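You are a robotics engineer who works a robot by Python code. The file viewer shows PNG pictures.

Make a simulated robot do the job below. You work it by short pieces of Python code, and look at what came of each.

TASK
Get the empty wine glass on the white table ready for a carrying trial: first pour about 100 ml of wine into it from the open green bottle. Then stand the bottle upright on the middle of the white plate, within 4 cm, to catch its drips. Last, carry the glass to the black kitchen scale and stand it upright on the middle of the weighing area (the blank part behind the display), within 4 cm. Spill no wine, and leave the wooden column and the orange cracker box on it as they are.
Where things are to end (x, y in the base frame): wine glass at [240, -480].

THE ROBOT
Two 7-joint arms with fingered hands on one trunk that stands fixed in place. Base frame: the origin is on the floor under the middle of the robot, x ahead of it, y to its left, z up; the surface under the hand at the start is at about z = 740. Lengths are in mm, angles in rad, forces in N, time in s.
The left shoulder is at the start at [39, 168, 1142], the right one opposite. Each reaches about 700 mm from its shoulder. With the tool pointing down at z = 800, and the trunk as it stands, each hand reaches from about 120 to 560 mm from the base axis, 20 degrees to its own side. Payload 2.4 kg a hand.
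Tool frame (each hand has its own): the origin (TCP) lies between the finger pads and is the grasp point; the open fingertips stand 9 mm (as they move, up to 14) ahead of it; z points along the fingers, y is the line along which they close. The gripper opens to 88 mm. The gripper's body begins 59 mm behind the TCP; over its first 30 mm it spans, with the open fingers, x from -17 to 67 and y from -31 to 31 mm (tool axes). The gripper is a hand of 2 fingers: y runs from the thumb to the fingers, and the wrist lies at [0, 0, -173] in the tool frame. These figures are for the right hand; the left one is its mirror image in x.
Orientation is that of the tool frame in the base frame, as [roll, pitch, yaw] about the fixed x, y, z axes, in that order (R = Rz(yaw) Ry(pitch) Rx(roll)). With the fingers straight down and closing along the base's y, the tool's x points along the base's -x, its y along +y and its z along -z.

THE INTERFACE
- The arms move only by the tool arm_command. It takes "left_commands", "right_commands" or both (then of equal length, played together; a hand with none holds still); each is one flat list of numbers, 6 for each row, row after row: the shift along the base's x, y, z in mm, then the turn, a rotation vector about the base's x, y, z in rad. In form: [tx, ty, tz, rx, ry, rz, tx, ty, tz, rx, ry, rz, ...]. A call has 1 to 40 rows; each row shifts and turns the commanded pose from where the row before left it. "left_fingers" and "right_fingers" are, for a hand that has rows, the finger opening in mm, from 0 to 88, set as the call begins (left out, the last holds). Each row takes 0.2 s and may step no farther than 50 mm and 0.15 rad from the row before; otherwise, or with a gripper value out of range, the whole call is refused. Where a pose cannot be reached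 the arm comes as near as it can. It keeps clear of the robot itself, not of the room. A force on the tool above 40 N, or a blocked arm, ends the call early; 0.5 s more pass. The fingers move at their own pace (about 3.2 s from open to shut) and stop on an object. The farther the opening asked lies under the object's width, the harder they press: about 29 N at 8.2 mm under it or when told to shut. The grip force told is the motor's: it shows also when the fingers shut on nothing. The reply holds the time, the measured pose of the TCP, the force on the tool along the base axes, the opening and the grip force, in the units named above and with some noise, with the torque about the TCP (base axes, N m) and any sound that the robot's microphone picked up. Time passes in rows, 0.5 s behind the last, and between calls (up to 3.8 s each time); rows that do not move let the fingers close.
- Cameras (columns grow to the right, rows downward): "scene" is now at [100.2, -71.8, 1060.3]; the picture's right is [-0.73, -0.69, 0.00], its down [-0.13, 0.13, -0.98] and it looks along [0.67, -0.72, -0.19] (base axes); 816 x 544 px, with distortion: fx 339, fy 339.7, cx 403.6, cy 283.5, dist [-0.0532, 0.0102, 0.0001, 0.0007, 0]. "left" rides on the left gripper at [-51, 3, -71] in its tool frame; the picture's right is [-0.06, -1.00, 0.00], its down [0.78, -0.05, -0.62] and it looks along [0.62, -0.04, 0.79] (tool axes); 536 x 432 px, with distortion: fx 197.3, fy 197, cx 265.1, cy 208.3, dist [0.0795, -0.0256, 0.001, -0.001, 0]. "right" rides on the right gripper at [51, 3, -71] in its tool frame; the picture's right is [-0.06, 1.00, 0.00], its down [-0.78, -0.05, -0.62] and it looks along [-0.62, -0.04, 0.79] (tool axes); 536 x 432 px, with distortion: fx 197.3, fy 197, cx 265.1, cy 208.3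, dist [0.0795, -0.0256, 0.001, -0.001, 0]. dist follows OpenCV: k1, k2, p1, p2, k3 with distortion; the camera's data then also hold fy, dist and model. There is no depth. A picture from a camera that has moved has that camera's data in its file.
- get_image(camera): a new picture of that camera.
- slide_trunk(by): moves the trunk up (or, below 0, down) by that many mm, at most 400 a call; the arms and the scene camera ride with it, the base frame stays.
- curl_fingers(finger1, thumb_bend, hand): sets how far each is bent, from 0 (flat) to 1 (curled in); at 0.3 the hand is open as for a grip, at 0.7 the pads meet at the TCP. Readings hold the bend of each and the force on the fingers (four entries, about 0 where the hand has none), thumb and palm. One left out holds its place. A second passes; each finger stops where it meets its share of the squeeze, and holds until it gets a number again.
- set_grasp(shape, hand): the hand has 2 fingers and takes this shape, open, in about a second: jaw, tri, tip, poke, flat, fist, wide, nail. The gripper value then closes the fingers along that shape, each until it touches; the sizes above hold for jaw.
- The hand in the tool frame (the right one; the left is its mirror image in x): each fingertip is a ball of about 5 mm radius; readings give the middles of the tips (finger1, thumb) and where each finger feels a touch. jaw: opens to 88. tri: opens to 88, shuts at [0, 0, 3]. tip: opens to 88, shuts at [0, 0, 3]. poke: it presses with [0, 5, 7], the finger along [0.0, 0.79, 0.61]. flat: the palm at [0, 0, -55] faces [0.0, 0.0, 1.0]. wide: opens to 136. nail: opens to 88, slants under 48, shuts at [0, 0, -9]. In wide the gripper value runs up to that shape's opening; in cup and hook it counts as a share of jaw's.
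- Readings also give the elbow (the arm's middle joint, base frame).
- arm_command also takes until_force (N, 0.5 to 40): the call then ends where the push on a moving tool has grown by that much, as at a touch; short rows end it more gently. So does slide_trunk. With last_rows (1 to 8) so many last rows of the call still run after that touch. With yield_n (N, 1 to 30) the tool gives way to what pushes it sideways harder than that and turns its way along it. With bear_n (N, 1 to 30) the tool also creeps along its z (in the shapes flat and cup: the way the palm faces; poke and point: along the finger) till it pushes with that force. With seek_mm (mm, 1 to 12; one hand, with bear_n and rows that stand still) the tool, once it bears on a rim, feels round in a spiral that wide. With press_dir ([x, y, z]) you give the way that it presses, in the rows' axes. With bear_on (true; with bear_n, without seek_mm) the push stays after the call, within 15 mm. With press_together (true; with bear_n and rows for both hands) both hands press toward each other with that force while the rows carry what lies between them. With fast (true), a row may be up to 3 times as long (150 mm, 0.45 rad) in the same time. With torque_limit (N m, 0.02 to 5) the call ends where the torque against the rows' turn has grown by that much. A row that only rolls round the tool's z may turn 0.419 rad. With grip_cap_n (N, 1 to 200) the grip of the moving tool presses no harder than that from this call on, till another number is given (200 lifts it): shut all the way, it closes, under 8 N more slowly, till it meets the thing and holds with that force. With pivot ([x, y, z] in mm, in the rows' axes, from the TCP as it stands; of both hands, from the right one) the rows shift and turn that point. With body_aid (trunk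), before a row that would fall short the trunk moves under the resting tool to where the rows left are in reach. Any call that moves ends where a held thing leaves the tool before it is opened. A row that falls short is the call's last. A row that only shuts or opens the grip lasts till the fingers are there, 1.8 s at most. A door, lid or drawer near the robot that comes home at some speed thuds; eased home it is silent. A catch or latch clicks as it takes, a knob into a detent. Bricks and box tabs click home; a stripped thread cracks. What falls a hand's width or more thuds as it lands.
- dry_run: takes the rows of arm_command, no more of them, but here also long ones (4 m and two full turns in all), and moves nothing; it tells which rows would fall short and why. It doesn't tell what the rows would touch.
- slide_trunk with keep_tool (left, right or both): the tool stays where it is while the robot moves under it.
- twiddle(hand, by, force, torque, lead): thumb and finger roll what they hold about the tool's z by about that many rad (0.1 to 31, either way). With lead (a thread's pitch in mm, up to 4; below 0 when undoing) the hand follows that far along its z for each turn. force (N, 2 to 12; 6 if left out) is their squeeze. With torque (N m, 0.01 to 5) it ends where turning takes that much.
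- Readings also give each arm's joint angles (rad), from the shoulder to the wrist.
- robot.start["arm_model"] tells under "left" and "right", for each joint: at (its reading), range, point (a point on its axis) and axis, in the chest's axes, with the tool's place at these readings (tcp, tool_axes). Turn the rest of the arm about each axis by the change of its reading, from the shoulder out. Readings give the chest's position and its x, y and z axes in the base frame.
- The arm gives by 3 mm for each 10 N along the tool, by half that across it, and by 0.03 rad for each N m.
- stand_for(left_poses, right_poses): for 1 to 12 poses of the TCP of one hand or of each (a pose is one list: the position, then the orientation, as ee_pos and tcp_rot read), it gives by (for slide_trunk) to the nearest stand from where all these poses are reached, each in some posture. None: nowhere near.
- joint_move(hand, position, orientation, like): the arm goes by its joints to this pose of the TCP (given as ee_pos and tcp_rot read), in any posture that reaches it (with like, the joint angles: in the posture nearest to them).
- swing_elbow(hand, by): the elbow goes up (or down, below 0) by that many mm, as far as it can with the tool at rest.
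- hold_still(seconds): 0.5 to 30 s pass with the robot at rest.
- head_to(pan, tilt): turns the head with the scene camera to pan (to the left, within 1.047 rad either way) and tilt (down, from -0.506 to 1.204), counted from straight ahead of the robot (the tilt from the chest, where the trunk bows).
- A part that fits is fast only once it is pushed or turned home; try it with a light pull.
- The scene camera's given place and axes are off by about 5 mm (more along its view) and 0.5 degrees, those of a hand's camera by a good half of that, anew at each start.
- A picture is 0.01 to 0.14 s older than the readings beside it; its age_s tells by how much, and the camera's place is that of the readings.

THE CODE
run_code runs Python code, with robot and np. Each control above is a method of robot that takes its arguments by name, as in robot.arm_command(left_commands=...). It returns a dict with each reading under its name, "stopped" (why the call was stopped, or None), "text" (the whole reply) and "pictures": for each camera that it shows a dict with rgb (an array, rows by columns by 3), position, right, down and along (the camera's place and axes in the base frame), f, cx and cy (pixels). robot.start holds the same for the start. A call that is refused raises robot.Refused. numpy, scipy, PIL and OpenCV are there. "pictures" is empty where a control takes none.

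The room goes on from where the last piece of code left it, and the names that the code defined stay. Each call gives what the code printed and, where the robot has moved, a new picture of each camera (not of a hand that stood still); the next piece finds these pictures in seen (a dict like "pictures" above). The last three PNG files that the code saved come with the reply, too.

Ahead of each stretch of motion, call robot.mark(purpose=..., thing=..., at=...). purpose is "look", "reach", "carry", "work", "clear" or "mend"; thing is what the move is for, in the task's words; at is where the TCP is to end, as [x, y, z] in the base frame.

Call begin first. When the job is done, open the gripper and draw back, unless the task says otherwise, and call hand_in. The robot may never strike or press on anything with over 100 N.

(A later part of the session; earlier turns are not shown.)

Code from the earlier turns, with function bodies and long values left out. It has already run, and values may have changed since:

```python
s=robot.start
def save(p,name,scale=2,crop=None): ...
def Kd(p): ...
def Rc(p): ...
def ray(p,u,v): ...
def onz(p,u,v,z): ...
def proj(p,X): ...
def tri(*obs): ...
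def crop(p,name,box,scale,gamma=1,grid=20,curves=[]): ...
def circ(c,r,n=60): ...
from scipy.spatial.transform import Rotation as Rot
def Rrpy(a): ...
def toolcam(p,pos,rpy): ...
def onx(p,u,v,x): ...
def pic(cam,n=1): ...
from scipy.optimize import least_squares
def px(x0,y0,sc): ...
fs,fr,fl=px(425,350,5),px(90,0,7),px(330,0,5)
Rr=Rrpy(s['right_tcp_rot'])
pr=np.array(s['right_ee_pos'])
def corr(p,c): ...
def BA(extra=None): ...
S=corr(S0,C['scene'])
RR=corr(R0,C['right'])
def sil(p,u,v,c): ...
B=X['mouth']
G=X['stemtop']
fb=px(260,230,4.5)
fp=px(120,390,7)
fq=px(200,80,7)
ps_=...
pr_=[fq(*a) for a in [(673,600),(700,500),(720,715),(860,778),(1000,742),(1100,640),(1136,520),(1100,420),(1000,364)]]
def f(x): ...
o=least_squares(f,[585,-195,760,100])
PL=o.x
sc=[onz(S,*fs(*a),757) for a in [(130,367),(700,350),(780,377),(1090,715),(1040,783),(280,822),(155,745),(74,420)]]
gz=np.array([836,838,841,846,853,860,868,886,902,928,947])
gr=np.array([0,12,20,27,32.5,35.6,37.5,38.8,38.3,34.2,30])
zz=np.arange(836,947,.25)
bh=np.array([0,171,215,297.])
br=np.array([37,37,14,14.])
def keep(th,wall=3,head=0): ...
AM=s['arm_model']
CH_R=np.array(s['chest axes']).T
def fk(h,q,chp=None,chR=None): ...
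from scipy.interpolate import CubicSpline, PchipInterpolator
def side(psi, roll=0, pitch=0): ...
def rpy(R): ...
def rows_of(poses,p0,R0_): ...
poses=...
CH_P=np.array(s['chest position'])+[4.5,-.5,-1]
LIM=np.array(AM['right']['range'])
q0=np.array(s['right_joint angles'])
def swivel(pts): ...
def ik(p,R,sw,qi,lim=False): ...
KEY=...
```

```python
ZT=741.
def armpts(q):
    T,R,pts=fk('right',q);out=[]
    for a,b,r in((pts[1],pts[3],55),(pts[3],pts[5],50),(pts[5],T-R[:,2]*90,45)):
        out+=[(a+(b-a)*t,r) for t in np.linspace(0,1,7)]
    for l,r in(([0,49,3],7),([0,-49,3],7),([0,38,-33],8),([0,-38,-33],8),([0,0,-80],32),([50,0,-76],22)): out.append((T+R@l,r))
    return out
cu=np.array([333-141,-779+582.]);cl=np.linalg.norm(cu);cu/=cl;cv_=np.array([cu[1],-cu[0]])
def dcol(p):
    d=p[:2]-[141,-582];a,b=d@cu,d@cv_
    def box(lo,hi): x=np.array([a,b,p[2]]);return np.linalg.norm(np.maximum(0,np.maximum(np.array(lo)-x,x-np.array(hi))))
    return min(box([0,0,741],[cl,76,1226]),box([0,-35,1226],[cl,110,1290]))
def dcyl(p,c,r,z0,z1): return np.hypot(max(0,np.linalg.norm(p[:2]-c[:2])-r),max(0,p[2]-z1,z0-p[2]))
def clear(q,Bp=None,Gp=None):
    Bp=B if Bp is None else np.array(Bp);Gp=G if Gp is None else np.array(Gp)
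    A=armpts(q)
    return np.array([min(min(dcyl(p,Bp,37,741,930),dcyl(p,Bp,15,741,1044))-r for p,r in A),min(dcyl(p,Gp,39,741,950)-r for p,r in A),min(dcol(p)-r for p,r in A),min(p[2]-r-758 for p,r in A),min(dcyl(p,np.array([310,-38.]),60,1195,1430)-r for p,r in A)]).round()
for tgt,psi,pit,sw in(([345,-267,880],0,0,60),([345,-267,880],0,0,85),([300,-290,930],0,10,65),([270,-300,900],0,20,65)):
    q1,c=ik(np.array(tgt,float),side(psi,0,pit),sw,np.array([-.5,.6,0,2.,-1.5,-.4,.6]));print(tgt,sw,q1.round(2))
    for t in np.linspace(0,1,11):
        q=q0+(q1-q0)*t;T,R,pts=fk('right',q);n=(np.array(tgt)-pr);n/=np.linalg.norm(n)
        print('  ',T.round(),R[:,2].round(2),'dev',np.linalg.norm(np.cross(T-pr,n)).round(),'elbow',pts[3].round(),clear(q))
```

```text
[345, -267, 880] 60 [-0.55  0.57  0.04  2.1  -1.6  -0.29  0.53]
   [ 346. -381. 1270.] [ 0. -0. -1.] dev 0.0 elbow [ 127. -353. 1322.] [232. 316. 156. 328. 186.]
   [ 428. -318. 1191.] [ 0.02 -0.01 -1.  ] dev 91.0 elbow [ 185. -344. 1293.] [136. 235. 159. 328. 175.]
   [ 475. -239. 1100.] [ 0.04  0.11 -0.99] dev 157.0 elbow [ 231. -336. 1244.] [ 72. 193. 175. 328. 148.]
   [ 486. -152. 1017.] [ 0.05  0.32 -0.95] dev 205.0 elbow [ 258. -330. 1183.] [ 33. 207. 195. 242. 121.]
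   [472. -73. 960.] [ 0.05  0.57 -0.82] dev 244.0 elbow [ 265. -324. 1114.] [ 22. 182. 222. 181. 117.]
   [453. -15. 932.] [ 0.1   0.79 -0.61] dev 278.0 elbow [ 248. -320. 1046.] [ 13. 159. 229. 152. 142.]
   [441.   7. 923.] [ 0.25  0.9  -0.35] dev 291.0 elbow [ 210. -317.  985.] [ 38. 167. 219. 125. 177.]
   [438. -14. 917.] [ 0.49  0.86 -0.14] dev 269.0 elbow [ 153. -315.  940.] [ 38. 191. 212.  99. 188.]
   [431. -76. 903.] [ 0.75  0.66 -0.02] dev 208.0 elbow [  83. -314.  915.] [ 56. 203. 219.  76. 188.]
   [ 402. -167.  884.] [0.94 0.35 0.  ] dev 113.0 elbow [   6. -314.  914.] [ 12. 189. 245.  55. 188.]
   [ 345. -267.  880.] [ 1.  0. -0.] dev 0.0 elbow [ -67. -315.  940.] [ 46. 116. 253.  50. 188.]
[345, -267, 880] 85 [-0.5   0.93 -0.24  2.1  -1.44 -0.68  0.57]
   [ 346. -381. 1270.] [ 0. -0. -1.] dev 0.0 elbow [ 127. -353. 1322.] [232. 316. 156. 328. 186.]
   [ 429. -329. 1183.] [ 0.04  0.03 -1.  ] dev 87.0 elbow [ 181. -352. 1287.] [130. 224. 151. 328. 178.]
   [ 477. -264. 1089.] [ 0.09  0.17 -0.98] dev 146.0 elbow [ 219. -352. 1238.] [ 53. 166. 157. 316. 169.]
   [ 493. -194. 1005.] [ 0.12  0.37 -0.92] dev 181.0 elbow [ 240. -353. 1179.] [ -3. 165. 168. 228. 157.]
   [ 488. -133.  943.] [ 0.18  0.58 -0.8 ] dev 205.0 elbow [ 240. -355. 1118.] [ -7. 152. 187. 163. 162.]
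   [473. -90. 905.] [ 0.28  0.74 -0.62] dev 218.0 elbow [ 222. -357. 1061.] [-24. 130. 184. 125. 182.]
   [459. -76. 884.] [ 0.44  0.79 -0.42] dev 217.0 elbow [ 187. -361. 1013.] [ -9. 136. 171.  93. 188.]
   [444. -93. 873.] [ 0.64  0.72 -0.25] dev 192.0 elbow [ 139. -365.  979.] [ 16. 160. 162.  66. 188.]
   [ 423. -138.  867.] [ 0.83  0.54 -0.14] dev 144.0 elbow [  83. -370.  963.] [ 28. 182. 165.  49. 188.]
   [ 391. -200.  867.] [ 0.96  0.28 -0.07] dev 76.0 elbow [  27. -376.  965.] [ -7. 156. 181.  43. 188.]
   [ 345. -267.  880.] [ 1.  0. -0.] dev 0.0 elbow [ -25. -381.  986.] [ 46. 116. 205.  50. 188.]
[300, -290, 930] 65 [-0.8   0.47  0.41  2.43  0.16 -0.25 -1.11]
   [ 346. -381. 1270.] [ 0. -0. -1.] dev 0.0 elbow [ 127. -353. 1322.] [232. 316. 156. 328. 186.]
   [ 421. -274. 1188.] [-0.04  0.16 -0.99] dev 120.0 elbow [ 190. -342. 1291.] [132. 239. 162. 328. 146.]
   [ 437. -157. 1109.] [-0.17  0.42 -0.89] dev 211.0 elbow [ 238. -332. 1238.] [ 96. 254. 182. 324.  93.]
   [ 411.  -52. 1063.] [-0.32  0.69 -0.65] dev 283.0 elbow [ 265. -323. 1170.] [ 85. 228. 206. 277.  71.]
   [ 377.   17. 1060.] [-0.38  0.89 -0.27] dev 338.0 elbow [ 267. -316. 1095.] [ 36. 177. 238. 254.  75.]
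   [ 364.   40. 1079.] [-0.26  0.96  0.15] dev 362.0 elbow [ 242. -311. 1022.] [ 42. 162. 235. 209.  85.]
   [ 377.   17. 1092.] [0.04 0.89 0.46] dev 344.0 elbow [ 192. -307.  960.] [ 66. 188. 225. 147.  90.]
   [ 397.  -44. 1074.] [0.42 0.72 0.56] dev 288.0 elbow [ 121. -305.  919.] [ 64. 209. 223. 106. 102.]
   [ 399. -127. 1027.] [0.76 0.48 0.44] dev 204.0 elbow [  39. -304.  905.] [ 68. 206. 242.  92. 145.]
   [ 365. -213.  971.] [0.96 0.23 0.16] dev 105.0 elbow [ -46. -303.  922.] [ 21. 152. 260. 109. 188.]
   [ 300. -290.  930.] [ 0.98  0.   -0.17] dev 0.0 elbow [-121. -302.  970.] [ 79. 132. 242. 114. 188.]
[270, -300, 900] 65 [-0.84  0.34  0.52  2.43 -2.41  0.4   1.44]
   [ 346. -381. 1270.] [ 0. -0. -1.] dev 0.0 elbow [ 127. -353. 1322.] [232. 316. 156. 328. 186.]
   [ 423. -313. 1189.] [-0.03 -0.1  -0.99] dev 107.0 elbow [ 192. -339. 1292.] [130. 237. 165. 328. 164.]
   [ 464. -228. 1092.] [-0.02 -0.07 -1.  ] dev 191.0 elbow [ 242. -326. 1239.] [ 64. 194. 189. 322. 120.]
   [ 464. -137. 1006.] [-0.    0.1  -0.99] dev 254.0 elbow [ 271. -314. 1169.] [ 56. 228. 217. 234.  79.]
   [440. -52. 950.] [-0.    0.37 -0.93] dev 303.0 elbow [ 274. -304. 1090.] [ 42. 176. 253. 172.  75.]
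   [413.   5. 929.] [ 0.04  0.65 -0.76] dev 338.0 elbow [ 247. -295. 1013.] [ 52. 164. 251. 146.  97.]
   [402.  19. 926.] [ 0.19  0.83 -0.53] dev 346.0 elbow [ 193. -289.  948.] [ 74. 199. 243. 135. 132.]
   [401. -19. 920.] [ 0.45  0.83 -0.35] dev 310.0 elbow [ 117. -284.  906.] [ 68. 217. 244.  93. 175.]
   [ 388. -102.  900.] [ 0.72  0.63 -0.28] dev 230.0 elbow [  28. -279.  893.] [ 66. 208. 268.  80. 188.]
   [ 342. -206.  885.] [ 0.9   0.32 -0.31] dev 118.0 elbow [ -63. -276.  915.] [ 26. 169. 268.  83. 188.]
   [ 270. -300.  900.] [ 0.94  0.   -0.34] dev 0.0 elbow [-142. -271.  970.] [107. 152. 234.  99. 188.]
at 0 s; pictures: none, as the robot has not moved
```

```python
import itertools
res=[]
pre=np.array([345,-267,885.])
for x,y,z,psi,pit,sw in itertools.product((340,380),(-340,-400),(1040,1100),(-10,-30),(0,25),(60,80)):
    tgt=np.array([x,y,z],float)
    q1,c=ik(tgt,side(psi,0,pit),sw,np.array([0,.9,-.3,2.2,-1.3,-.8,.6]))
    if c>1e-6 or ((q1<LIM[:,0]+.08)|(q1>LIM[:,1]-.08)).any() or q1[5]>-.3: continue
    Q=[q0+(q1-q0)*t for t in np.linspace(0,1,13)];Ts=np.array([fk('right',q)[0] for q in Q]);n=(tgt-pr)/np.linalg.norm(tgt-pr)
    dev=np.linalg.norm(np.cross(Ts-pr,n),axis=1).max();L=np.linalg.norm(np.diff(Ts,axis=0),axis=1).sum()+np.linalg.norm(pre-tgt)
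    res.append((round(L),round(dev),(x,y,z,psi,pit,sw),q1.round(2),np.min([clear(q) for q in Q],0)))
for r in sorted(res,key=lambda a:a[0])[:30]: print(r)
```

```text
(857, 274, (380, -340, 1040, -10, 25, 80), array([-0.77,  1.25,  0.84,  2.43,  0.51, -0.95, -0.54]), array([ -5.,  96., 122., 217.,  61.]))
(870, 274, (380, -340, 1040, -10, 0, 80), array([-0.7 ,  1.1 ,  0.5 ,  2.4 , -0.43, -0.71, -0.05]), array([-19.,  93., 138., 185., 117.]))
(907, 252, (380, -340, 1100, -10, 25, 80), array([-1.05,  1.34,  1.33,  2.43,  0.77, -1.03, -0.57]), array([ 54., 151., 117., 229.,  59.]))
(926, 302, (380, -400, 1040, -30, 25, 80), array([-0.65,  1.3 ,  0.73,  2.34,  0.37, -1.21, -0.33]), array([ -3.,  86., 118., 226.,  86.]))
(932, 303, (380, -400, 1040, -10, 25, 80), array([-0.94,  1.18,  1.05,  2.25,  0.71, -0.75, -0.78]), array([ -5.,  88., 128., 203.,  59.]))
(941, 322, (380, -400, 1040, -10, 0, 80), array([-0.81,  1.04,  0.71,  2.23, -0.38, -0.44, -0.03]), array([-35.,  66., 143., 176., 116.]))
(943, 323, (380, -400, 1040, -30, 0, 80), array([-0.57,  1.15,  0.4 ,  2.33, -0.42, -1.06, -0.03]), array([-40.,  74., 131., 198., 129.]))
(956, 315, (380, -400, 1100, -10, 0, 80), array([-0.97,  1.11,  1.03,  2.3 , -0.01, -0.5 , -0.23]), array([-12., 106., 135., 191.,  77.]))
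(958, 287, (380, -400, 1100, -30, 25, 80), array([-0.93,  1.39,  1.21,  2.34,  0.61, -1.28, -0.38]), array([ 55., 142., 113., 238.,  86.]))
(960, 313, (380, -400, 1100, -30, 0, 80), array([-0.7 ,  1.25,  0.72,  2.4 , -0.16, -1.12, -0.13]), array([-13., 115., 123., 216.,  99.]))
(970, 327, (380, -340, 1040, -10, 25, 60), array([-0.3 ,  1.  ,  0.55,  2.43,  0.58, -1.13, -0.87]), array([  4.,  96., 140., 182.,  39.]))
(985, 302, (380, -340, 1100, -10, 25, 60), array([-0.19,  1.16,  0.66,  2.43,  0.78, -1.26, -0.84]), array([ 54., 151., 121., 218.,  46.]))
(987, 338, (380, -340, 1040, -10, 0, 60), array([-0.45,  0.82,  0.45,  2.4 , -0.11, -0.62, -0.58]), array([  2.,  97., 153., 142.,  57.]))
(1005, 356, (340, -400, 1040, -10, 0, 80), array([-0.96,  0.89,  0.85,  2.32, -0.38, -0.36, -0.06]), array([-25.,  69., 153., 151., 103.]))
(1035, 347, (380, -400, 1040, -30, 25, 60), array([-0.2 ,  1.03,  0.47,  2.34,  0.35, -1.33, -0.66]), array([  1.,  95., 135., 190.,  65.]))
(1037, 337, (380, -400, 1040, -10, 25, 60), array([-0.42,  0.99,  0.76,  2.25,  0.78, -0.97, -1.1 ]), array([ 21.,  88., 142., 179.,  42.]))
(1042, 362, (380, -400, 1040, -10, 0, 60), array([-0.5 ,  0.8 ,  0.64,  2.23,  0.22, -0.41, -0.83]), array([-16.,  88., 154., 141.,  38.]))
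(1042, 320, (380, -400, 1100, -30, 25, 60), array([-0.07,  1.17,  0.54,  2.34,  0.55, -1.46, -0.67]), array([ 63., 150., 118., 225.,  72.]))
(1043, 312, (380, -400, 1100, -10, 25, 60), array([-0.42,  1.13,  0.92,  2.25,  0.94, -1.09, -1.05]), array([ 72., 145., 125., 210.,  52.]))
(1052, 347, (380, -400, 1100, -10, 0, 60), array([-0.5 ,  0.92,  0.8 ,  2.3 ,  0.42, -0.57, -0.86]), array([ 20., 118., 150., 165.,  21.]))
(1056, 374, (380, -400, 1040, -30, 0, 60), array([-0.35,  0.87,  0.37,  2.33, -0.34, -0.94, -0.39]), array([-22.,  95., 152., 152.,  82.]))
(1066, 356, (380, -400, 1100, -30, 0, 60), array([-0.29,  0.98,  0.5 ,  2.4 , -0.09, -1.08, -0.5 ]), array([ 10., 128., 143., 178.,  61.]))
(1093, 351, (340, -400, 1040, -10, 25, 60), array([-0.61,  0.88,  0.96,  2.36,  0.87, -0.96, -1.16]), array([ 16.,  96., 153., 159.,  22.]))
(1097, 329, (340, -400, 1100, -10, 25, 60), array([-0.65,  1.03,  1.18,  2.36,  1.03, -1.08, -1.09]), array([ 66., 152., 137., 187.,  32.]))
(1102, 383, (340, -400, 1040, -10, 0, 60), array([-0.64,  0.67,  0.79,  2.32,  0.41, -0.37, -1.02]), array([ -7.,  97., 156., 122.,  12.]))
(1109, 364, (340, -400, 1100, -10, 0, 60), array([-0.66,  0.8 ,  0.98,  2.4 ,  0.56, -0.54, -0.98]), array([ 20., 132., 154., 145.,  -4.]))
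at 0 s; pictures: none, as the robot has not moved
```

```python
def smooth(t): return t*t*(3-2*t)
def ease(t,a=.25):
    t=np.asarray(t,float);v=1/(1-a)
    return np.where(t<a,v*t*t/(2*a),np.where(t>1-a,1-v*(1-t)**2/(2*a),v*(t-a/2)))
def path(keys,n,ts=None,a=.25):
    P=np.array([k[0] for k in keys],float);Rref=keys[-1][1]
    rv=np.array([Rot.from_matrix(k[1]@Rref.T).as_rotvec() for k in keys])
    if ts is None:
        d=np.hypot(np.linalg.norm(np.diff(P,axis=0),axis=1),250*np.linalg.norm(np.diff(rv,axis=0),axis=1));ts=np.r_[0,np.cumsum(d)]/d.sum()
    u=ease(np.arange(1,n+1)/n,a)
    Pp=PchipInterpolator(ts,P)(u);Rv=PchipInterpolator(ts,rv)(u)
    return [(p,Rot.from_rotvec(r).as_matrix()@Rref) for p,r in zip(Pp,Rv)]
def dry(poses,p0,R0_):
    d=robot.dry_run(right_commands=rows_of(poses,p0,R0_));return d['text'].split('\n')[0][:170]
PSG=-18
def hd(psi): return np.array([np.cos(np.radians(psi)),np.sin(np.radians(psi)),0])
pre=np.array([B[0],B[1],868])-hd(PSG)*72
print(pre)
for psi in(0,15,25,35,50):
  for pit in(15,35):
    P=path([(pr,Rr),([335,-285,990],side(psi,0,pit)),(pre,side(PSG))],26)
    print(psi,pit,dry(P+[(pre,side(PSG,-115))],pr,Rr))
```

```text
[ 354.9325909  -244.81983296  868.        ]
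0 15 right hand would fall short: row 14, 15, 16, 17, 18, 19, 20, 21, 22, 23, 24, 25, 26, 27 (row 14: joint 4 at its end (1 is at the shoulder); short by 20.0 mm and 0.07 rad;
0 35 right hand would fall short: row 14, 15, 16, 17, 18, 19, 20, 21, 22, 23, 24, 25, 26, 27 (row 14: joint 4 at its end (1 is at the shoulder); short by 5.0 mm and 0.017 rad;
15 15 right hand would fall short: row 18, 19, 20, 21, 22, 23, 24, 25, 26, 27 (row 18: joint 3 at its end (1 is at the shoulder); short by 15.0 mm and 0.052 rad; another postur
15 35 right hand would fall short: row 18, 19, 20, 21, 22, 23, 24, 25, 26, 27 (row 18: joint 3 at its end (1 is at the shoulder); short by 14.0 mm and 0.07 rad; another posture
25 15 every row is in reach
25 35 right hand would fall short: row 18, 19, 20, 21, 22, 23, 24, 25, 26, 27 (row 18: joint 3, 5 at its end (1 is at the shoulder); short by 8.0 mm and 0.052 rad; another post
35 15 right hand would fall short: row 18, 27 (row 18: joint 3 at its end (1 is at the shoulder); short by 17.0 mm and 0.087 rad; another posture of the arm reaches the last po
35 35 right hand would fall short: row 18, 19, 20, 21, 22, 23, 24, 25, 26, 27 (row 18: joint 3 at its end (1 is at the shoulder); short by 7.0 mm and 0.052 rad; another posture
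50 15 right hand would fall short: row 27 (row 27: joint 3, 6, 7 at its end (1 is at the shoulder); short by 3.0 mm and 1.257 rad; another posture of the arm reaches the last p
50 35 right hand would fall short: row 18, 27 (row 18: joint 3 at its end (1 is at the shoulder); short by 5.0 mm and 0.035 rad; another posture of the arm reaches the last pos
at 0 s; pictures: scene
```

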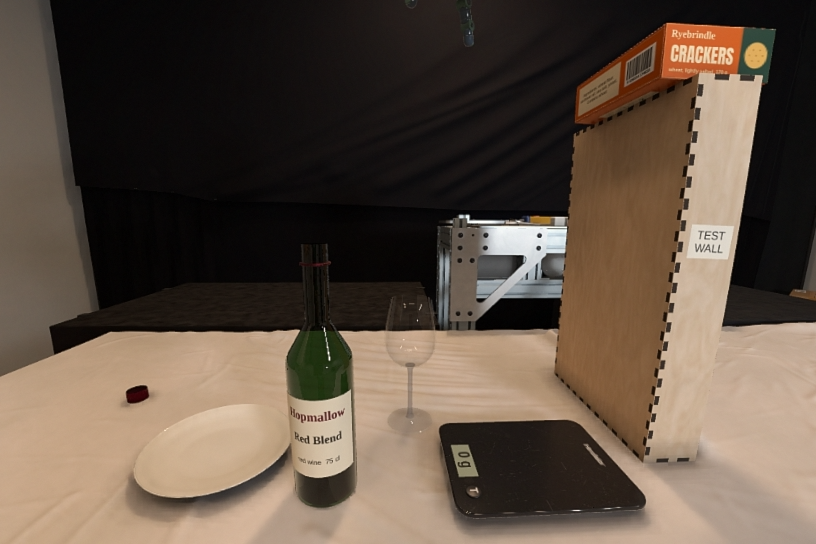

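```python
def simq(poses,q,sub=4,p0=None,R0_=None):
    out=[];q=np.array(q,float)
    for p,R in poses:
        for it in range(30):
            T,Rt,_=fk('right',q);e=np.r_[(p-T)/300,Rot.from_matrix(R@Rt.T).as_rotvec()]
            if np.linalg.norm(e)<2e-3: break
            J=np.zeros((6,7))
            for i in range(7):
                d=q.copy();d[i]+=1e-4;T2,R2,_=fk('right',d);J[:,i]=np.r_[(T2-T)/300,Rot.from_matrix(R2@Rt.T).as_rotvec()]/1e-4
            e*=min(1,.05/np.linalg.norm(e))
            q=np.clip(q+J.T@np.linalg.solve(J@J.T+1e-3*np.eye(6),e),LIM[:,0],LIM[:,1]+.01)
        out.append(q.copy())
    return out
def mk(psi,pit,n=28): return path([(pr,Rr),([342,-335,1000],side(psi*.5,0,72)),([338,-285,885],side(psi,0,pit)),(pre,side(PSG))],n)
for psi in(0,10,20,30,40):
  for pit in(15,25,35):
    P=mk(psi,pit)
    print(psi,pit,dry(P+[(pre,side(PSG,-115))],pr,Rr))
P=mk(20,25)
for (p,R),q in zip(P,simq(P,q0)):
    pts=fk('right',q)[2];print(p.round(),q.round(2),pts[3].round(),round(swivel(pts)),clear(q))
```

```text
0 15 right hand would fall short: row 18, 19, 20, 21, 22, 23, 24, 25, 26, 27, 28, 29 (row 18: joint 3, 5 at its end (1 is at the shoulder); short by 4.0 mm and 0.035 rad; anot
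0 25 right hand would fall short: row 18, 19, 20, 21, 22, 23, 24, 25, 26, 27, 28, 29 (row 18: joint 3, 5 at its end (1 is at the shoulder); short by 3.0 mm and 0.017 rad; anot
0 35 right hand would fall short: row 18, 19, 20, 21, 22, 23, 24, 25, 26, 27, 28, 29 (row 18: joint 3, 5 at its end (1 is at the shoulder); short by 6.0 mm and 0.035 rad; anot
10 15 right hand would fall short: row 18, 19, 20, 21, 22, 23, 24, 25, 26, 27, 28, 29 (row 18: joint 3, 5 at its end (1 is at the shoulder); short by 7.0 mm and 0.052 rad; anot
10 25 right hand would fall short: row 18, 19, 20, 21, 22, 23, 24, 25, 26, 27, 28, 29 (row 18: joint 3, 5 at its end (1 is at the shoulder); short by 5.0 mm and 0.035 rad; anot
10 35 right hand would fall short: row 18, 19, 20, 21, 22, 23, 24, 25, 26, 27, 28, 29 (row 18: joint 3, 5 at its end (1 is at the shoulder); short by 4.0 mm and 0.035 rad; anot
20 15 right hand would fall short: row 18, 19, 20, 21, 22, 23, 24, 25, 26, 27, 28, 29 (row 18: joint 3 at its end (1 is at the shoulder); short by 9.0 mm and 0.105 rad; another
20 25 right hand would fall short: row 18, 19, 20, 21, 22, 23, 24, 25, 26, 27, 28, 29 (row 18: joint 3, 5 at its end (1 is at the shoulder); short by 5.0 mm and 0.035 rad; anot
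20 35 right hand would fall short: row 19, 20, 21, 22, 23, 24, 25, 26, 27, 28, 29 (row 19: joint 3, 5 at its end (1 is at the shoulder); short by 11.0 mm and 0.105 rad; another
30 15 right hand would fall short: row 29 (row 29: joint 3, 6, 7 at its end (1 is at the shoulder); short by 2.0 mm and 1.257 rad; another posture of the arm reaches the last p
30 25 right hand would fall short: row 18, 29 (row 18: joint 3 at its end (1 is at the shoulder); short by 8.0 mm and 0.07 rad; another posture of the arm reaches the last pose
30 35 right hand would fall short: row 19, 20, 21, 22, 23, 24, 25, 26, 27, 28, 29 (row 19: joint 3 at its end (1 is at the shoulder); short by 8.0 mm and 0.105 rad; another pos
40 15 right hand would fall short: row 29 (row 29: joint 3, 6, 7 at its end (1 is at the shoulder); short by 1.0 mm and 1.257 rad; another posture of the arm reaches the last p
40 25 right hand would fall short: row 29 (row 29: joint 3, 6, 7 at its end (1 is at the shoulder); short by 3.0 mm and 1.257 rad; another posture of the arm reaches the last p
40 35 right hand would fall short: row 19, 29 (row 19: joint 3 at its end (1 is at the shoulder); short by 7.0 mm and 0.087 rad; another posture of the arm reaches the last pos
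[ 346. -381. 1267.] [ 2.9   0.81 -2.56  1.07 -0.97  2.01  1.55] [ 126. -354. 1321.] 106 [230. 313. 154. 328. 187.]
[ 346. -380. 1258.] [ 2.91  0.84 -2.56  1.13 -0.97  1.98  1.58] [ 123. -360. 1318.] 106 [221. 305. 150. 328. 188.]
[ 346. -378. 1244.] [ 2.93  0.88 -2.57  1.21 -0.99  1.94  1.61] [ 118. -368. 1311.] 104 [207. 291. 142. 328. 188.]
[ 345. -376. 1224.] [ 2.94  0.94 -2.57  1.32 -1.02  1.9   1.66] [ 112. -378. 1300.] 102 [189. 271. 132. 328. 188.]
[ 345. -372. 1198.] [ 2.95  1.01 -2.57  1.44 -1.06  1.85  1.71] [ 106. -391. 1285.] 100 [165. 247. 122. 328. 188.]
[ 345. -368. 1169.] [ 2.96  1.1  -2.57  1.57 -1.12  1.79  1.76] [ 100. -404. 1266.] 97 [139. 218. 112. 328. 188.]
[ 344. -363. 1135.] [ 2.95  1.21 -2.57  1.7  -1.2   1.72  1.81] [  94. -416. 1242.] 94 [112. 187. 104. 328. 188.]
[ 344. -357. 1101.] [ 2.93  1.31 -2.57  1.82 -1.29  1.66  1.86] [  89. -427. 1215.] 91 [ 89. 156.  97. 328. 188.]
[ 343. -352. 1070.] [ 2.9   1.41 -2.57  1.92 -1.4   1.6   1.89] [  83. -434. 1188.] 88 [ 74. 129.  97. 302. 188.]
[ 343. -346. 1042.] [ 2.87  1.51 -2.57  2.01 -1.5   1.55  1.9 ] [  75. -438. 1162.] 85 [ 70. 106. 103. 274. 188.]
[ 342. -339. 1016.] [ 2.82  1.6  -2.57  2.08 -1.6   1.48  1.9 ] [  67. -440. 1138.] 83 [ 69.  89. 105. 249. 188.]
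[ 342. -333.  994.] [ 2.77  1.68 -2.57  2.13 -1.69  1.42  1.9 ] [  58. -439. 1118.] 81 [ 69.  78. 110. 226. 188.]
[ 341. -327.  972.] [ 2.72  1.79 -2.57  2.19 -1.8   1.34  1.87] [  43. -436. 1092.] 79 [ 61.  74. 121. 205. 188.]
[ 340. -320.  951.] [ 2.66  1.91 -2.57  2.24 -1.92  1.22  1.81] [  23. -429. 1064.] 76 [ 52.  75. 136. 184. 188.]
[ 340. -312.  932.] [ 2.57  2.02 -2.57  2.27 -2.01  1.04  1.74] [  -1. -419. 1045.] 75 [ 51.  79. 148. 165. 188.]
[ 339. -305.  915.] [ 2.44  2.06 -2.57  2.27 -2.08  0.79  1.69] [ -20. -414. 1043.] 79 [ 50.  80. 156. 154. 188.]
[ 338. -298.  901.] [ 2.36  2.08 -2.57  2.25 -2.15  0.53  1.65] [ -33. -412. 1045.] 82 [ 43.  73. 157. 144. 188.]
[ 338. -290.  890.] [ 2.32  2.1  -2.57  2.22 -2.23  0.31  1.65] [ -40. -409. 1045.] 84 [ 34.  63. 157. 144. 188.]
[ 338. -283.  884.] [ 2.33  2.16 -2.57  2.21 -2.31  0.19  1.64] [ -49. -402. 1036.] 82 [ 35.  58. 159. 149. 188.]
[ 339. -276.  879.] [ 2.39  2.3  -2.57  2.22 -2.41  0.16  1.62] [ -65. -381. 1010.] 75 [ 43.  60. 167. 152. 188.]
[ 341. -269.  875.] [ 2.46  2.5  -2.57  2.24 -2.51  0.17  1.56] [ -82. -343.  974.] 65 [ 53.  70. 179. 146. 188.]
[ 344. -263.  872.] [ 2.56  2.58 -2.57  2.28 -2.64  0.22  1.5 ] [ -72. -327.  952.] 56 [ 57.  84. 189. 139. 188.]
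[ 347. -257.  870.] [ 2.67  2.58 -2.57  2.35 -2.84  0.28  1.49] [ -52. -327.  941.] 50 [ 45. 122. 200. 128. 188.]
[ 350. -253.  869.] [ 2.74  2.58 -2.57  2.42 -2.86  0.31  1.45] [ -37. -327.  934.] 46 [ 36. 134. 211. 121. 188.]
[ 352. -249.  868.] [ 2.8   2.58 -2.57  2.49 -2.86  0.33  1.36] [ -26. -327.  931.] 43 [ 49. 154. 218. 118. 188.]
[ 354. -247.  868.] [ 2.83  2.58 -2.57  2.52 -2.86  0.32  1.25] [ -19. -327.  928.] 42 [ 63. 170. 222. 115. 184.]
[ 355. -245.  868.] [ 2.87  2.58 -2.57  2.52 -2.86  0.32  1.15] [ -11. -327.  926.] 40 [ 69. 177. 222. 113. 180.]
[ 355. -245.  868.] [ 2.89  2.58 -2.57  2.52 -2.86  0.32  1.07] [  -6. -327.  925.] 39 [ 73. 182. 222. 112. 178.]
at 0 s; pictures: scene
```

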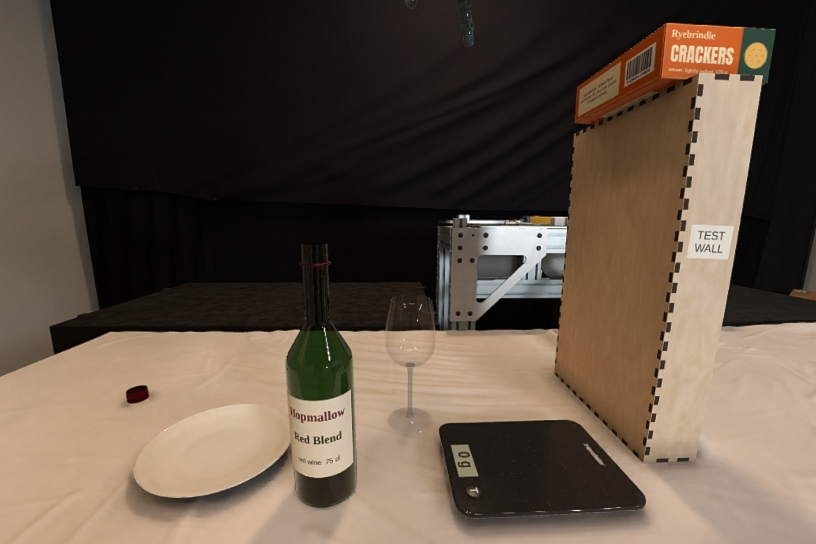

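```python
from scipy.optimize import minimize
def clearf(q):
    A=armpts(q)
    return np.array([min(min(dcyl(p,B,37,741,925),dcyl(p,B,15,741,1040))-r for p,r in A[14:]),min(dcyl(p,G,39,741,950)-r for p,r in A[7:]),min(dcol(p)-r for p,r in A[5:10])])
pre=np.array([B[0],B[1],870])-hd(PSG)*85
for sw in(60,75):
    qe,c=ik(pre,side(PSG),sw,np.array([-.3,.6,0,2.,-1.,-.6,.3]));print('end',qe.round(2),c)
    def cost(qv):
        Q=[q0+(qv-q0)*t for t in np.linspace(0,1,6)]+[qv+(qe-qv)*t for t in np.linspace(0,1,8)[1:]]
        F=[fk('right',q) for q in Q];T=np.array([f[0] for f in F])
        L=np.linalg.norm(np.diff(T,axis=0),axis=1).sum();A=sum(Rot.from_matrix(F[i+1][1]@F[i][1].T).magnitude() for i in range(len(F)-1))
        pen=sum((np.maximum(0,np.array([65,75,100])-clearf(q))**2).sum() for q in Q[2:-1])
        return L+100*A+.1*pen+6*(((qv-q0)**2).sum()+((qv-qe)**2).sum())+500*max(0,qv[3]-2.35)**2
    o=minimize(cost,(q0+qe)/2+[0,.3,0,.4,0,0,0],method='L-BFGS-B',bounds=LIM,options=dict(maxiter=25));qv=o.x;print(sw,o.fun,qv.round(2))
    for q in [q0+(qv-q0)*t for t in np.linspace(0,1,7)]+[qv+(qe-qv)*t for t in np.linspace(0,1,9)[1:]]:
        T,R,pts=fk('right',q);print('  ',T.round(),R[:,2].round(2),'elbow',pts[3].round(),round(swivel(pts)),clear(q))
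    globals()['PLAN%d'%sw]=(qv,qe)
```

```text
end [-0.25  0.78 -0.57  2.12 -1.26 -1.1   0.21] 1.5427026293158894e-24
60 1289.6514172598736 [ 2.97  1.21 -2.46  1.98 -0.97  1.31  1.79]
   [ 346. -381. 1270.] [ 0. -0. -1.] elbow [ 127. -353. 1322.] 106 [232. 316. 156. 328. 186.]
   [ 358. -369. 1245.] [ 0.06  0.02 -1.  ] elbow [ 121. -366. 1311.] 104 [205. 289. 143. 328. 188.]
   [ 367. -350. 1222.] [ 0.11  0.06 -0.99] elbow [ 115. -378. 1300.] 102 [179. 264. 132. 328. 188.]
   [ 371. -326. 1201.] [ 0.17  0.11 -0.98] elbow [ 109. -389. 1287.] 100 [158. 244. 123. 328. 179.]
   [ 371. -298. 1184.] [ 0.23  0.18 -0.96] elbow [ 103. -399. 1273.] 98 [142. 231. 116. 328. 152.]
   [ 366. -266. 1169.] [ 0.27  0.26 -0.93] elbow [  97. -408. 1259.] 96 [116. 228. 110. 328. 122.]
   [ 355. -233. 1157.] [ 0.31  0.35 -0.88] elbow [  92. -416. 1244.] 93 [ 99. 235. 105. 328.  90.]
   [ 394. -173. 1120.] [ 0.33  0.5  -0.8 ] elbow [ 135. -407. 1233.] 98 [ 71. 247.  98. 328.  76.]
   [ 416. -110. 1083.] [ 0.33  0.68 -0.65] elbow [ 175. -399. 1203.] 99 [ 78. 253. 106. 308.  62.]
   [ 423.  -55. 1054.] [ 0.34  0.83 -0.44] elbow [ 201. -390. 1154.] 95 [ 65. 216. 131. 263.  72.]
   [ 426.  -24. 1035.] [ 0.43  0.89 -0.17] elbow [ 207. -381. 1094.] 89 [ 49. 185. 157. 219. 104.]
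   [ 431.  -27. 1016.] [0.6  0.8  0.07] elbow [ 187. -372. 1032.] 80 [ 73. 179. 160. 181. 143.]
   [432. -69. 981.] [0.83 0.53 0.18] elbow [ 142. -364.  979.] 70 [ 83. 206. 163. 139. 187.]
   [ 409. -146.  927.] [0.98 0.14 0.13] elbow [  76. -356.  947.] 62 [ 30. 207. 180.  89. 188.]
   [ 343. -241.  870.] [ 0.95 -0.31 -0.  ] elbow [  -1. -349.  942.] 60 [ 52. 149. 218.  40. 188.]
end [-0.03  0.95 -0.88  2.12 -1.18 -1.33  0.3 ] 8.680100016232946e-21
75 1557.4172644487326 [ 1.8   1.97 -1.64  2.51 -2.48  0.73  1.46]
   [ 346. -381. 1270.] [ 0. -0. -1.] elbow [ 127. -353. 1322.] 106 [232. 316. 156. 328. 186.]
   [ 387. -396. 1178.] [ 0.05 -0.09 -0.99] elbow [ 139. -386. 1273.] 101 [141. 224. 119. 328. 188.]
   [ 410. -398. 1105.] [ 0.2  -0.14 -0.97] elbow [ 132. -412. 1223.] 94 [ 82. 150.  94. 328. 188.]
   [ 418. -392. 1060.] [ 0.41 -0.15 -0.9 ] elbow [ 108. -430. 1178.] 89 [ 64. 106.  93. 277. 188.]
   [ 412. -382. 1047.] [ 0.64 -0.15 -0.76] elbow [  68. -440. 1144.] 85 [ 60.  95. 105. 256. 188.]
   [ 391. -365. 1062.] [ 0.82 -0.12 -0.55] elbow [  18. -439. 1126.] 84 [ 60. 114. 130. 263. 188.]
   [ 355. -332. 1094.] [ 0.94 -0.05 -0.33] elbow [ -35. -429. 1127.] 85 [ 69. 158. 164. 286. 188.]
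   [ 369. -268. 1068.] [ 0.89  0.27 -0.38] elbow [  -3. -437. 1145.] 92 [ 54. 166. 147. 262. 170.]
   [ 372. -207. 1050.] [ 0.77  0.54 -0.33] elbow [  33. -440. 1148.] 97 [ 46. 164. 123. 247. 150.]
   [ 370. -160. 1041.] [ 0.68  0.71 -0.18] elbow [  66. -440. 1134.] 99 [ 52. 180. 106. 239. 141.]
   [ 372. -134. 1038.] [0.65 0.76 0.03] elbow [  90. -435. 1108.] 98 [ 62. 186. 101. 214. 145.]
   [ 380. -132. 1028.] [0.73 0.65 0.22] elbow [ 101. -426. 1073.] 96 [ 60. 191. 106. 182. 164.]
   [ 389. -154.  999.] [0.86 0.41 0.3 ] elbow [  97. -413. 1033.] 91 [ 49. 205. 120. 138. 188.]
   [ 382. -194.  944.] [0.97 0.06 0.22] elbow [  77. -396.  995.] 84 [ 10. 164. 142.  98. 188.]
   [ 343. -241.  870.] [ 0.95 -0.31 -0.  ] elbow [  42. -376.  965.] 75 [ 52. 149. 174.  40. 188.]
at 0 s; pictures: none, as the robot has not moved
```

```python
def leginfo(qa,qb,n=11):
    Q=[qa+(qb-qa)*t for t in np.linspace(0,1,n)];F=[fk('right',q) for q in Q];Ts=np.array([f[0] for f in F]);d=(Ts[-1]-Ts[0]);d/=np.linalg.norm(d)
    A=sum(Rot.from_matrix(F[i+1][1]@F[i][1].T).magnitude() for i in range(len(F)-1))
    return np.linalg.norm(np.diff(Ts,axis=0),axis=1).sum(),A,np.linalg.norm(np.cross(Ts-Ts[0],d),axis=1).max(),np.min([clearf(q) for q in Q],0)
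def ok(q,c): return c<1e-6 and not ((q<LIM[:,0]+.05)|(q>LIM[:,1]-.05)).any()
V1=[]
for x,y,z,psi,pit,sw in itertools.product((330,390),(-380,-440),(1090,1160),(-10,),(10,45),(50,65)):
    q,c=ik(np.array([x,y,z],float),side(psi,0,pit),sw,np.array([.8,1.2,-.3,2.1,-2.,1.2,1.6]))
    if ok(q,c): V1.append(((x,y,z,psi,pit,sw),q,leginfo(q0,q)))
for v in V1: print(v[0],v[1].round(2),np.round(v[2][:3],1),v[2][3].round())
```

```text
(330, -380, 1090, -10, 45, 50) [-0.18  1.13  0.9   2.3  -1.97  1.64  2.05] [479.2   1.8 184.5] [ -7. 104. 121.]
(330, -380, 1090, -10, 45, 65) [-0.72  1.24  1.28  2.3  -1.88  1.41  2.14] [526.7   2.  185.2] [ -7.  79. 119.]
(330, -380, 1160, -10, 45, 50) [-0.01  1.34  0.9   2.18 -1.79  1.73  2.11] [400.4   1.7 152.1] [ 42. 137. 105.]
(330, -440, 1090, -10, 10, 50) [ 2.62  2.38 -2.06  2.27 -2.11  0.79  1.71] [276.6   1.4  60. ] [111. 114.  70.]
(330, -440, 1090, -10, 10, 65) [ 2.32  2.28 -1.96  2.27 -2.18  0.58  1.92] [312.6   1.4  76.9] [104.  99.  76.]
(330, -440, 1090, -10, 45, 50) [-0.32  1.13  1.06  2.09 -1.91  1.54  1.83] [538.9   2.  229.6] [ 10.  71. 115.]
(330, -440, 1090, -10, 45, 65) [-0.85  1.2   1.4   2.09 -1.8   1.32  1.89] [597.2   2.1 241.6] [  1.  46. 109.]
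(330, -440, 1160, -10, 10, 50) [ 2.58  2.18 -1.85  2.25 -2.02  0.93  1.85] [228.7   1.4  70.7] [124. 169.  76.]
(330, -440, 1160, -10, 10, 65) [ 2.18  2.14 -1.65  2.25 -2.02  0.71  1.99] [282.8   1.4  97.2] [102. 144.  79.]
(330, -440, 1160, -10, 45, 50) [-0.34  1.33  1.21  1.98 -1.77  1.63  1.87] [481.4   1.8 207.2] [ 35. 100.  99.]
(390, -380, 1090, -10, 10, 50) [-0.23  0.88  0.68  2.33 -2.54  0.91  2.07] [614.6   2.3 233. ] [  0.  96. 152.]
(390, -380, 1090, -10, 10, 65) [ 2.63  2.09 -2.36  2.33 -2.64  0.78  2.35] [321.9   1.5  81.4] [66. 95. 83.]
(390, -380, 1090, -10, 45, 50) [ 0.29  1.15  0.39  2.11 -2.1   1.62  2.04] [410.4   1.5 139.7] [ 17. 109. 115.]
(390, -380, 1090, -10, 45, 65) [-0.02  1.35  0.55  2.11 -1.99  1.41  2.15] [421.6   1.5 118.7] [ -6.  76. 106.]
(390, -380, 1160, -10, 10, 50) [-0.1   1.07  0.75  2.32 -2.37  1.08  2.13] [525.3   2.1 180.5] [ 34. 137. 127.]
(390, -380, 1160, -10, 10, 65) [-0.54  1.22  1.03  2.32 -2.4   0.91  2.34] [564.    2.1 152.5] [ 11.  79. 120.]
(390, -380, 1160, -10, 45, 50) [ 0.76  1.29  0.08  2.   -1.95  1.72  2.07] [311.8   1.3  98.7] [ 75. 164. 101.]
(390, -380, 1160, -10, 45, 65) [ 0.74  1.5  -0.05  2.   -1.82  1.5   2.14] [310.2   1.2  75. ] [ 60. 137.  98.]
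(390, -440, 1090, -10, 10, 50) [-0.29  0.9   0.81  2.13 -2.29  0.78  1.82] [660.4   2.4 292.9] [-22.  87. 143.]
(390, -440, 1090, -10, 10, 65) [ 2.55  2.09 -2.22  2.13 -2.37  0.61  2.08] [276.5   1.4  33.9] [116. 110.  75.]
(390, -440, 1090, -10, 45, 50) [ 0.15  1.19  0.56  1.92 -2.02  1.51  1.83] [458.7   1.6 184.3] [ 15.  86. 109.]
(390, -440, 1090, -10, 45, 65) [-0.3   1.36  0.83  1.92 -1.9   1.31  1.92] [492.7   1.6 178.9] [ -7.  43. 101.]
(390, -440, 1160, -10, 10, 50) [-0.24  1.08  0.92  2.11 -2.18  0.93  1.91] [583.3   2.2 261.6] [ 28. 115. 123.]
(390, -440, 1160, -10, 10, 65) [ 2.44  1.95 -1.94  2.11 -2.19  0.74  2.09] [230.3   1.4  31.8] [127. 165.  80.]
(390, -440, 1160, -10, 45, 50) [ 0.55  1.35  0.28  1.81 -1.91  1.61  1.86] [365.1   1.4 150.4] [ 69. 140.  93.]
(390, -440, 1160, -10, 45, 65) [ 2.75  1.62 -2.1   1.81 -1.75  1.41  1.91] [137.6   0.8   7.9] [150. 202.  79.]
at 0 s; pictures: none, as the robot has not moved
```

```python
def mk(n=20): return path([(pr,Rr),([338,-275,1120],side(15,0,80)@np.eye(3)),([325,-235,915],side(35,10,32))],n)
P=mk()
print(dry(P,pr,Rr))
Q=simq(P,q0)
for (p,R),q in zip(P,Q):
    pts=fk('right',q)[2];print(p.round(),q.round(2),pts[3].round(),round(swivel(pts)),clear(q))
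for psg in(0,-10):
  for sw in(70,90):
    pre=np.array([B[0],B[1],868])-hd(psg)*85
    qe,c=ik(pre,side(psg),sw,np.array([-.3,.6,0,2.,-1.,-.6,.3]));print(psg,sw,qe.round(2),leginfo(Q[-1],qe))
```

```text
every row is in reach
[ 346. -379. 1268.] [ 2.9   0.81 -2.56  1.08 -0.96  2.01  1.56] [ 126. -354. 1322.] 106 [230. 314. 155. 328. 187.]
[ 345. -372. 1260.] [ 2.92  0.83 -2.55  1.15 -0.96  1.98  1.59] [ 121. -359. 1319.] 106 [221. 307. 151. 328. 188.]
[ 345. -361. 1247.] [ 2.95  0.87 -2.56  1.26 -0.96  1.93  1.64] [ 115. -365. 1315.] 105 [207. 295. 146. 328. 188.]
[ 344. -345. 1229.] [ 2.97  0.91 -2.56  1.41 -0.96  1.87  1.71] [ 109. -373. 1308.] 104 [189. 279. 139. 328. 188.]
[ 343. -326. 1206.] [ 2.98  0.97 -2.53  1.56 -0.98  1.8   1.78] [ 105. -383. 1297.] 103 [168. 259. 130. 328. 174.]
[ 341. -307. 1181.] [ 2.98  1.03 -2.52  1.71 -1.01  1.72  1.84] [ 102. -392. 1285.] 102 [147. 239. 123. 328. 156.]
[ 340. -292. 1157.] [ 2.98  1.08 -2.53  1.84 -1.04  1.63  1.89] [  99. -399. 1274.] 101 [129. 221. 117. 328. 145.]
[ 339. -279. 1132.] [ 2.97  1.13 -2.54  1.96 -1.1   1.54  1.93] [  97. -407. 1262.] 100 [109. 205. 111. 328. 138.]
[ 337. -271. 1108.] [ 2.97  1.19 -2.57  2.06 -1.18  1.46  1.96] [  94. -414. 1247.] 99 [ 89. 189. 105. 328. 133.]
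[ 336. -264. 1085.] [ 2.94  1.27 -2.57  2.15 -1.28  1.41  1.99] [  91. -423. 1225.] 96 [ 72. 175.  99. 317. 130.]
[ 335. -258. 1061.] [ 2.9   1.37 -2.57  2.24 -1.39  1.35  2.01] [  87. -431. 1199.] 93 [ 60. 163.  97. 293. 130.]
[ 333. -252. 1038.] [ 2.85  1.49 -2.57  2.31 -1.52  1.29  2.01] [  78. -437. 1168.] 88 [ 56. 153. 103. 269. 135.]
[ 332. -247. 1015.] [ 2.78  1.62 -2.57  2.37 -1.65  1.23  1.99] [  65. -440. 1134.] 84 [ 54. 146. 106. 245. 143.]
[ 330. -242.  992.] [ 2.7   1.75 -2.57  2.42 -1.77  1.15  1.94] [  47. -438. 1100.] 81 [ 52. 143. 118. 222. 158.]
[ 329. -239.  970.] [ 2.59  1.87 -2.57  2.43 -1.88  1.01  1.85] [  23. -432. 1074.] 79 [ 42. 143. 136. 198. 180.]
[ 327. -237.  950.] [ 2.45  1.93 -2.57  2.42 -1.94  0.82  1.77] [   3. -427. 1066.] 82 [ 31. 145. 152. 178. 188.]
[ 326. -236.  934.] [ 2.32  1.93 -2.57  2.39 -1.97  0.6   1.72] [  -6. -427. 1072.] 87 [ 29. 146. 156. 162. 188.]
[ 326. -235.  924.] [ 2.2   1.9  -2.57  2.35 -1.99  0.42  1.7 ] [  -7. -430. 1083.] 93 [ 29. 147. 154. 147. 188.]
[ 325. -235.  917.] [ 2.13  1.87 -2.57  2.33 -2.02  0.3   1.71] [  -4. -432. 1090.] 97 [ 29. 148. 152. 137. 188.]
[ 325. -235.  915.] [ 2.11  1.86 -2.57  2.32 -2.04  0.26  1.72] [  -2. -433. 1093.] 99 [ 29. 148. 150. 134. 188.]
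0 70 [-0.56  0.68 -0.06  2.06 -1.66 -0.44  0.64] (np.float64(378.43672596036197), 1.9244624177916059, np.float64(129.9982238381283), array([  3.80540289, 119.9251879 , 101.17411469]))
0 90 [-0.48  0.96 -0.32  2.06 -1.49 -0.75  0.64] (np.float64(261.21441629373453), 1.5539633493514886, np.float64(93.005505514699), array([  2.84432649, 119.92518786, 102.25883565]))
-10 70 [-0.4   0.81 -0.39  2.11 -1.35 -0.87  0.35] (np.float64(320.6437813482577), 1.9030694696441193, np.float64(126.69686181258277), array([  8.96111076, 136.16326516, 100.55108361]))
-10 90 [-0.13  1.05 -0.8   2.11 -1.25 -1.17  0.44] (np.float64(214.56730272203407), 1.5484381365867832, np.float64(81.51119062459566), array([  8.6528736 , 136.16326519, 102.01974476]))
at 0 s; pictures: scene
```

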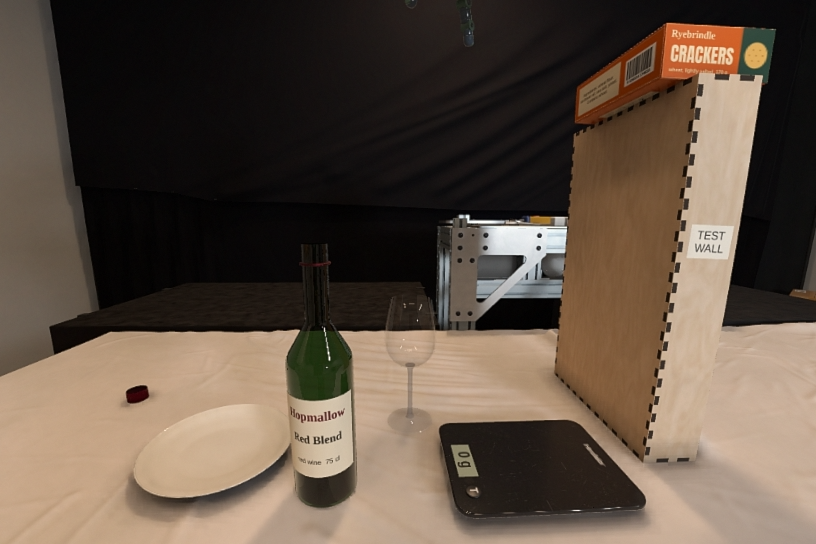

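```python
PSG=-5
pre=np.array([B[0],B[1],866])-hd(PSG)*90
ends=[]
for sw in(90,105,120):
    qe,c=ik(pre,side(PSG),sw,np.array([0,1,-.8,2.,-1.3,-1.,.6]));ends.append((sw,qe));print(qe.round(2))
res=[]
for x,y,z,psi,pit,sw in itertools.product((280,320),(-290,-340),(870,930),(0,25),(45,70),(100,120)):
    q,c=ik(np.array([x,y,z],float),side(psi,0,pit),sw,np.array([1.5,1.2,-1.8,2.1,-1.5,.6,1.2]))
    if not ok(q,c): continue
    a=leginfo(q0,q,9)
    if a[3][0]<40 or a[3][1]<45: continue
    for sw2,qe in ends:
        b=leginfo(q,qe,7);res.append((round(a[0]+b[0]+100*(a[1]+b[1])),(x,y,z,psi,pit,sw,sw2),q.round(2),np.round([a[0],b[0],a[2],b[2]]),a[3].round(),b[3].round()))
for r in sorted(res,key=lambda a:a[0])[:25]: print(*r)
```

```text
[-0.37  0.99 -0.5   2.09 -1.38 -0.94  0.52]
[-0.07  1.16 -0.91  2.09 -1.29 -1.16  0.58]
[ 0.5   1.23 -1.59  2.09 -1.2  -1.39  0.66]
926 (280, -340, 930, 0, 70, 100, 120) [ 1.41  1.85 -1.59  2.35 -1.9   1.05  2.16] [411. 260.  82.  77.] [46. 50. 93.] [  3. 128. 104.]
969 (280, -340, 930, 0, 70, 100, 105) [ 1.41  1.85 -1.59  2.35 -1.9   1.05  2.16] [411. 291.  82.  89.] [46. 50. 93.] [  2. 125. 104.]
972 (280, -340, 870, 0, 70, 100, 120) [ 1.88  1.81 -2.24  2.27 -2.12  0.98  2.19] [464. 247.  88.  38.] [67. 50. 90.] [  7. 128. 103.]
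1028 (280, -340, 870, 0, 70, 100, 105) [ 1.88  1.81 -2.24  2.27 -2.12  0.98  2.19] [464. 290.  88.  47.] [67. 50. 90.] [  8. 121. 103.]
1040 (280, -340, 930, 0, 70, 100, 90) [ 1.41  1.85 -1.59  2.35 -1.9   1.05  2.16] [411. 346.  82. 110.] [46. 50. 93.] [  9. 125. 105.]
1077 (280, -290, 870, 0, 70, 100, 120) [ 2.09  1.7  -2.51  2.4  -2.27  1.05  2.46] [491. 275. 109.  99.] [64. 55. 90.] [ 14. 132. 101.]
1121 (280, -340, 870, 0, 70, 100, 90) [ 1.88  1.81 -2.24  2.27 -2.12  0.98  2.19] [464. 362.  88.  64.] [67. 50. 90.] [ 20. 118. 104.]
1127 (280, -290, 870, 0, 70, 100, 105) [ 2.09  1.7  -2.51  2.4  -2.27  1.05  2.46] [491. 314. 109. 111.] [64. 55. 90.] [ 22. 132. 102.]
1216 (280, -290, 870, 0, 70, 100, 90) [ 2.09  1.7  -2.51  2.4  -2.27  1.05  2.46] [491. 383. 109. 141.] [64. 55. 90.] [ 40. 132. 100.]
at 0 s; pictures: none, as the robot has not moved
```

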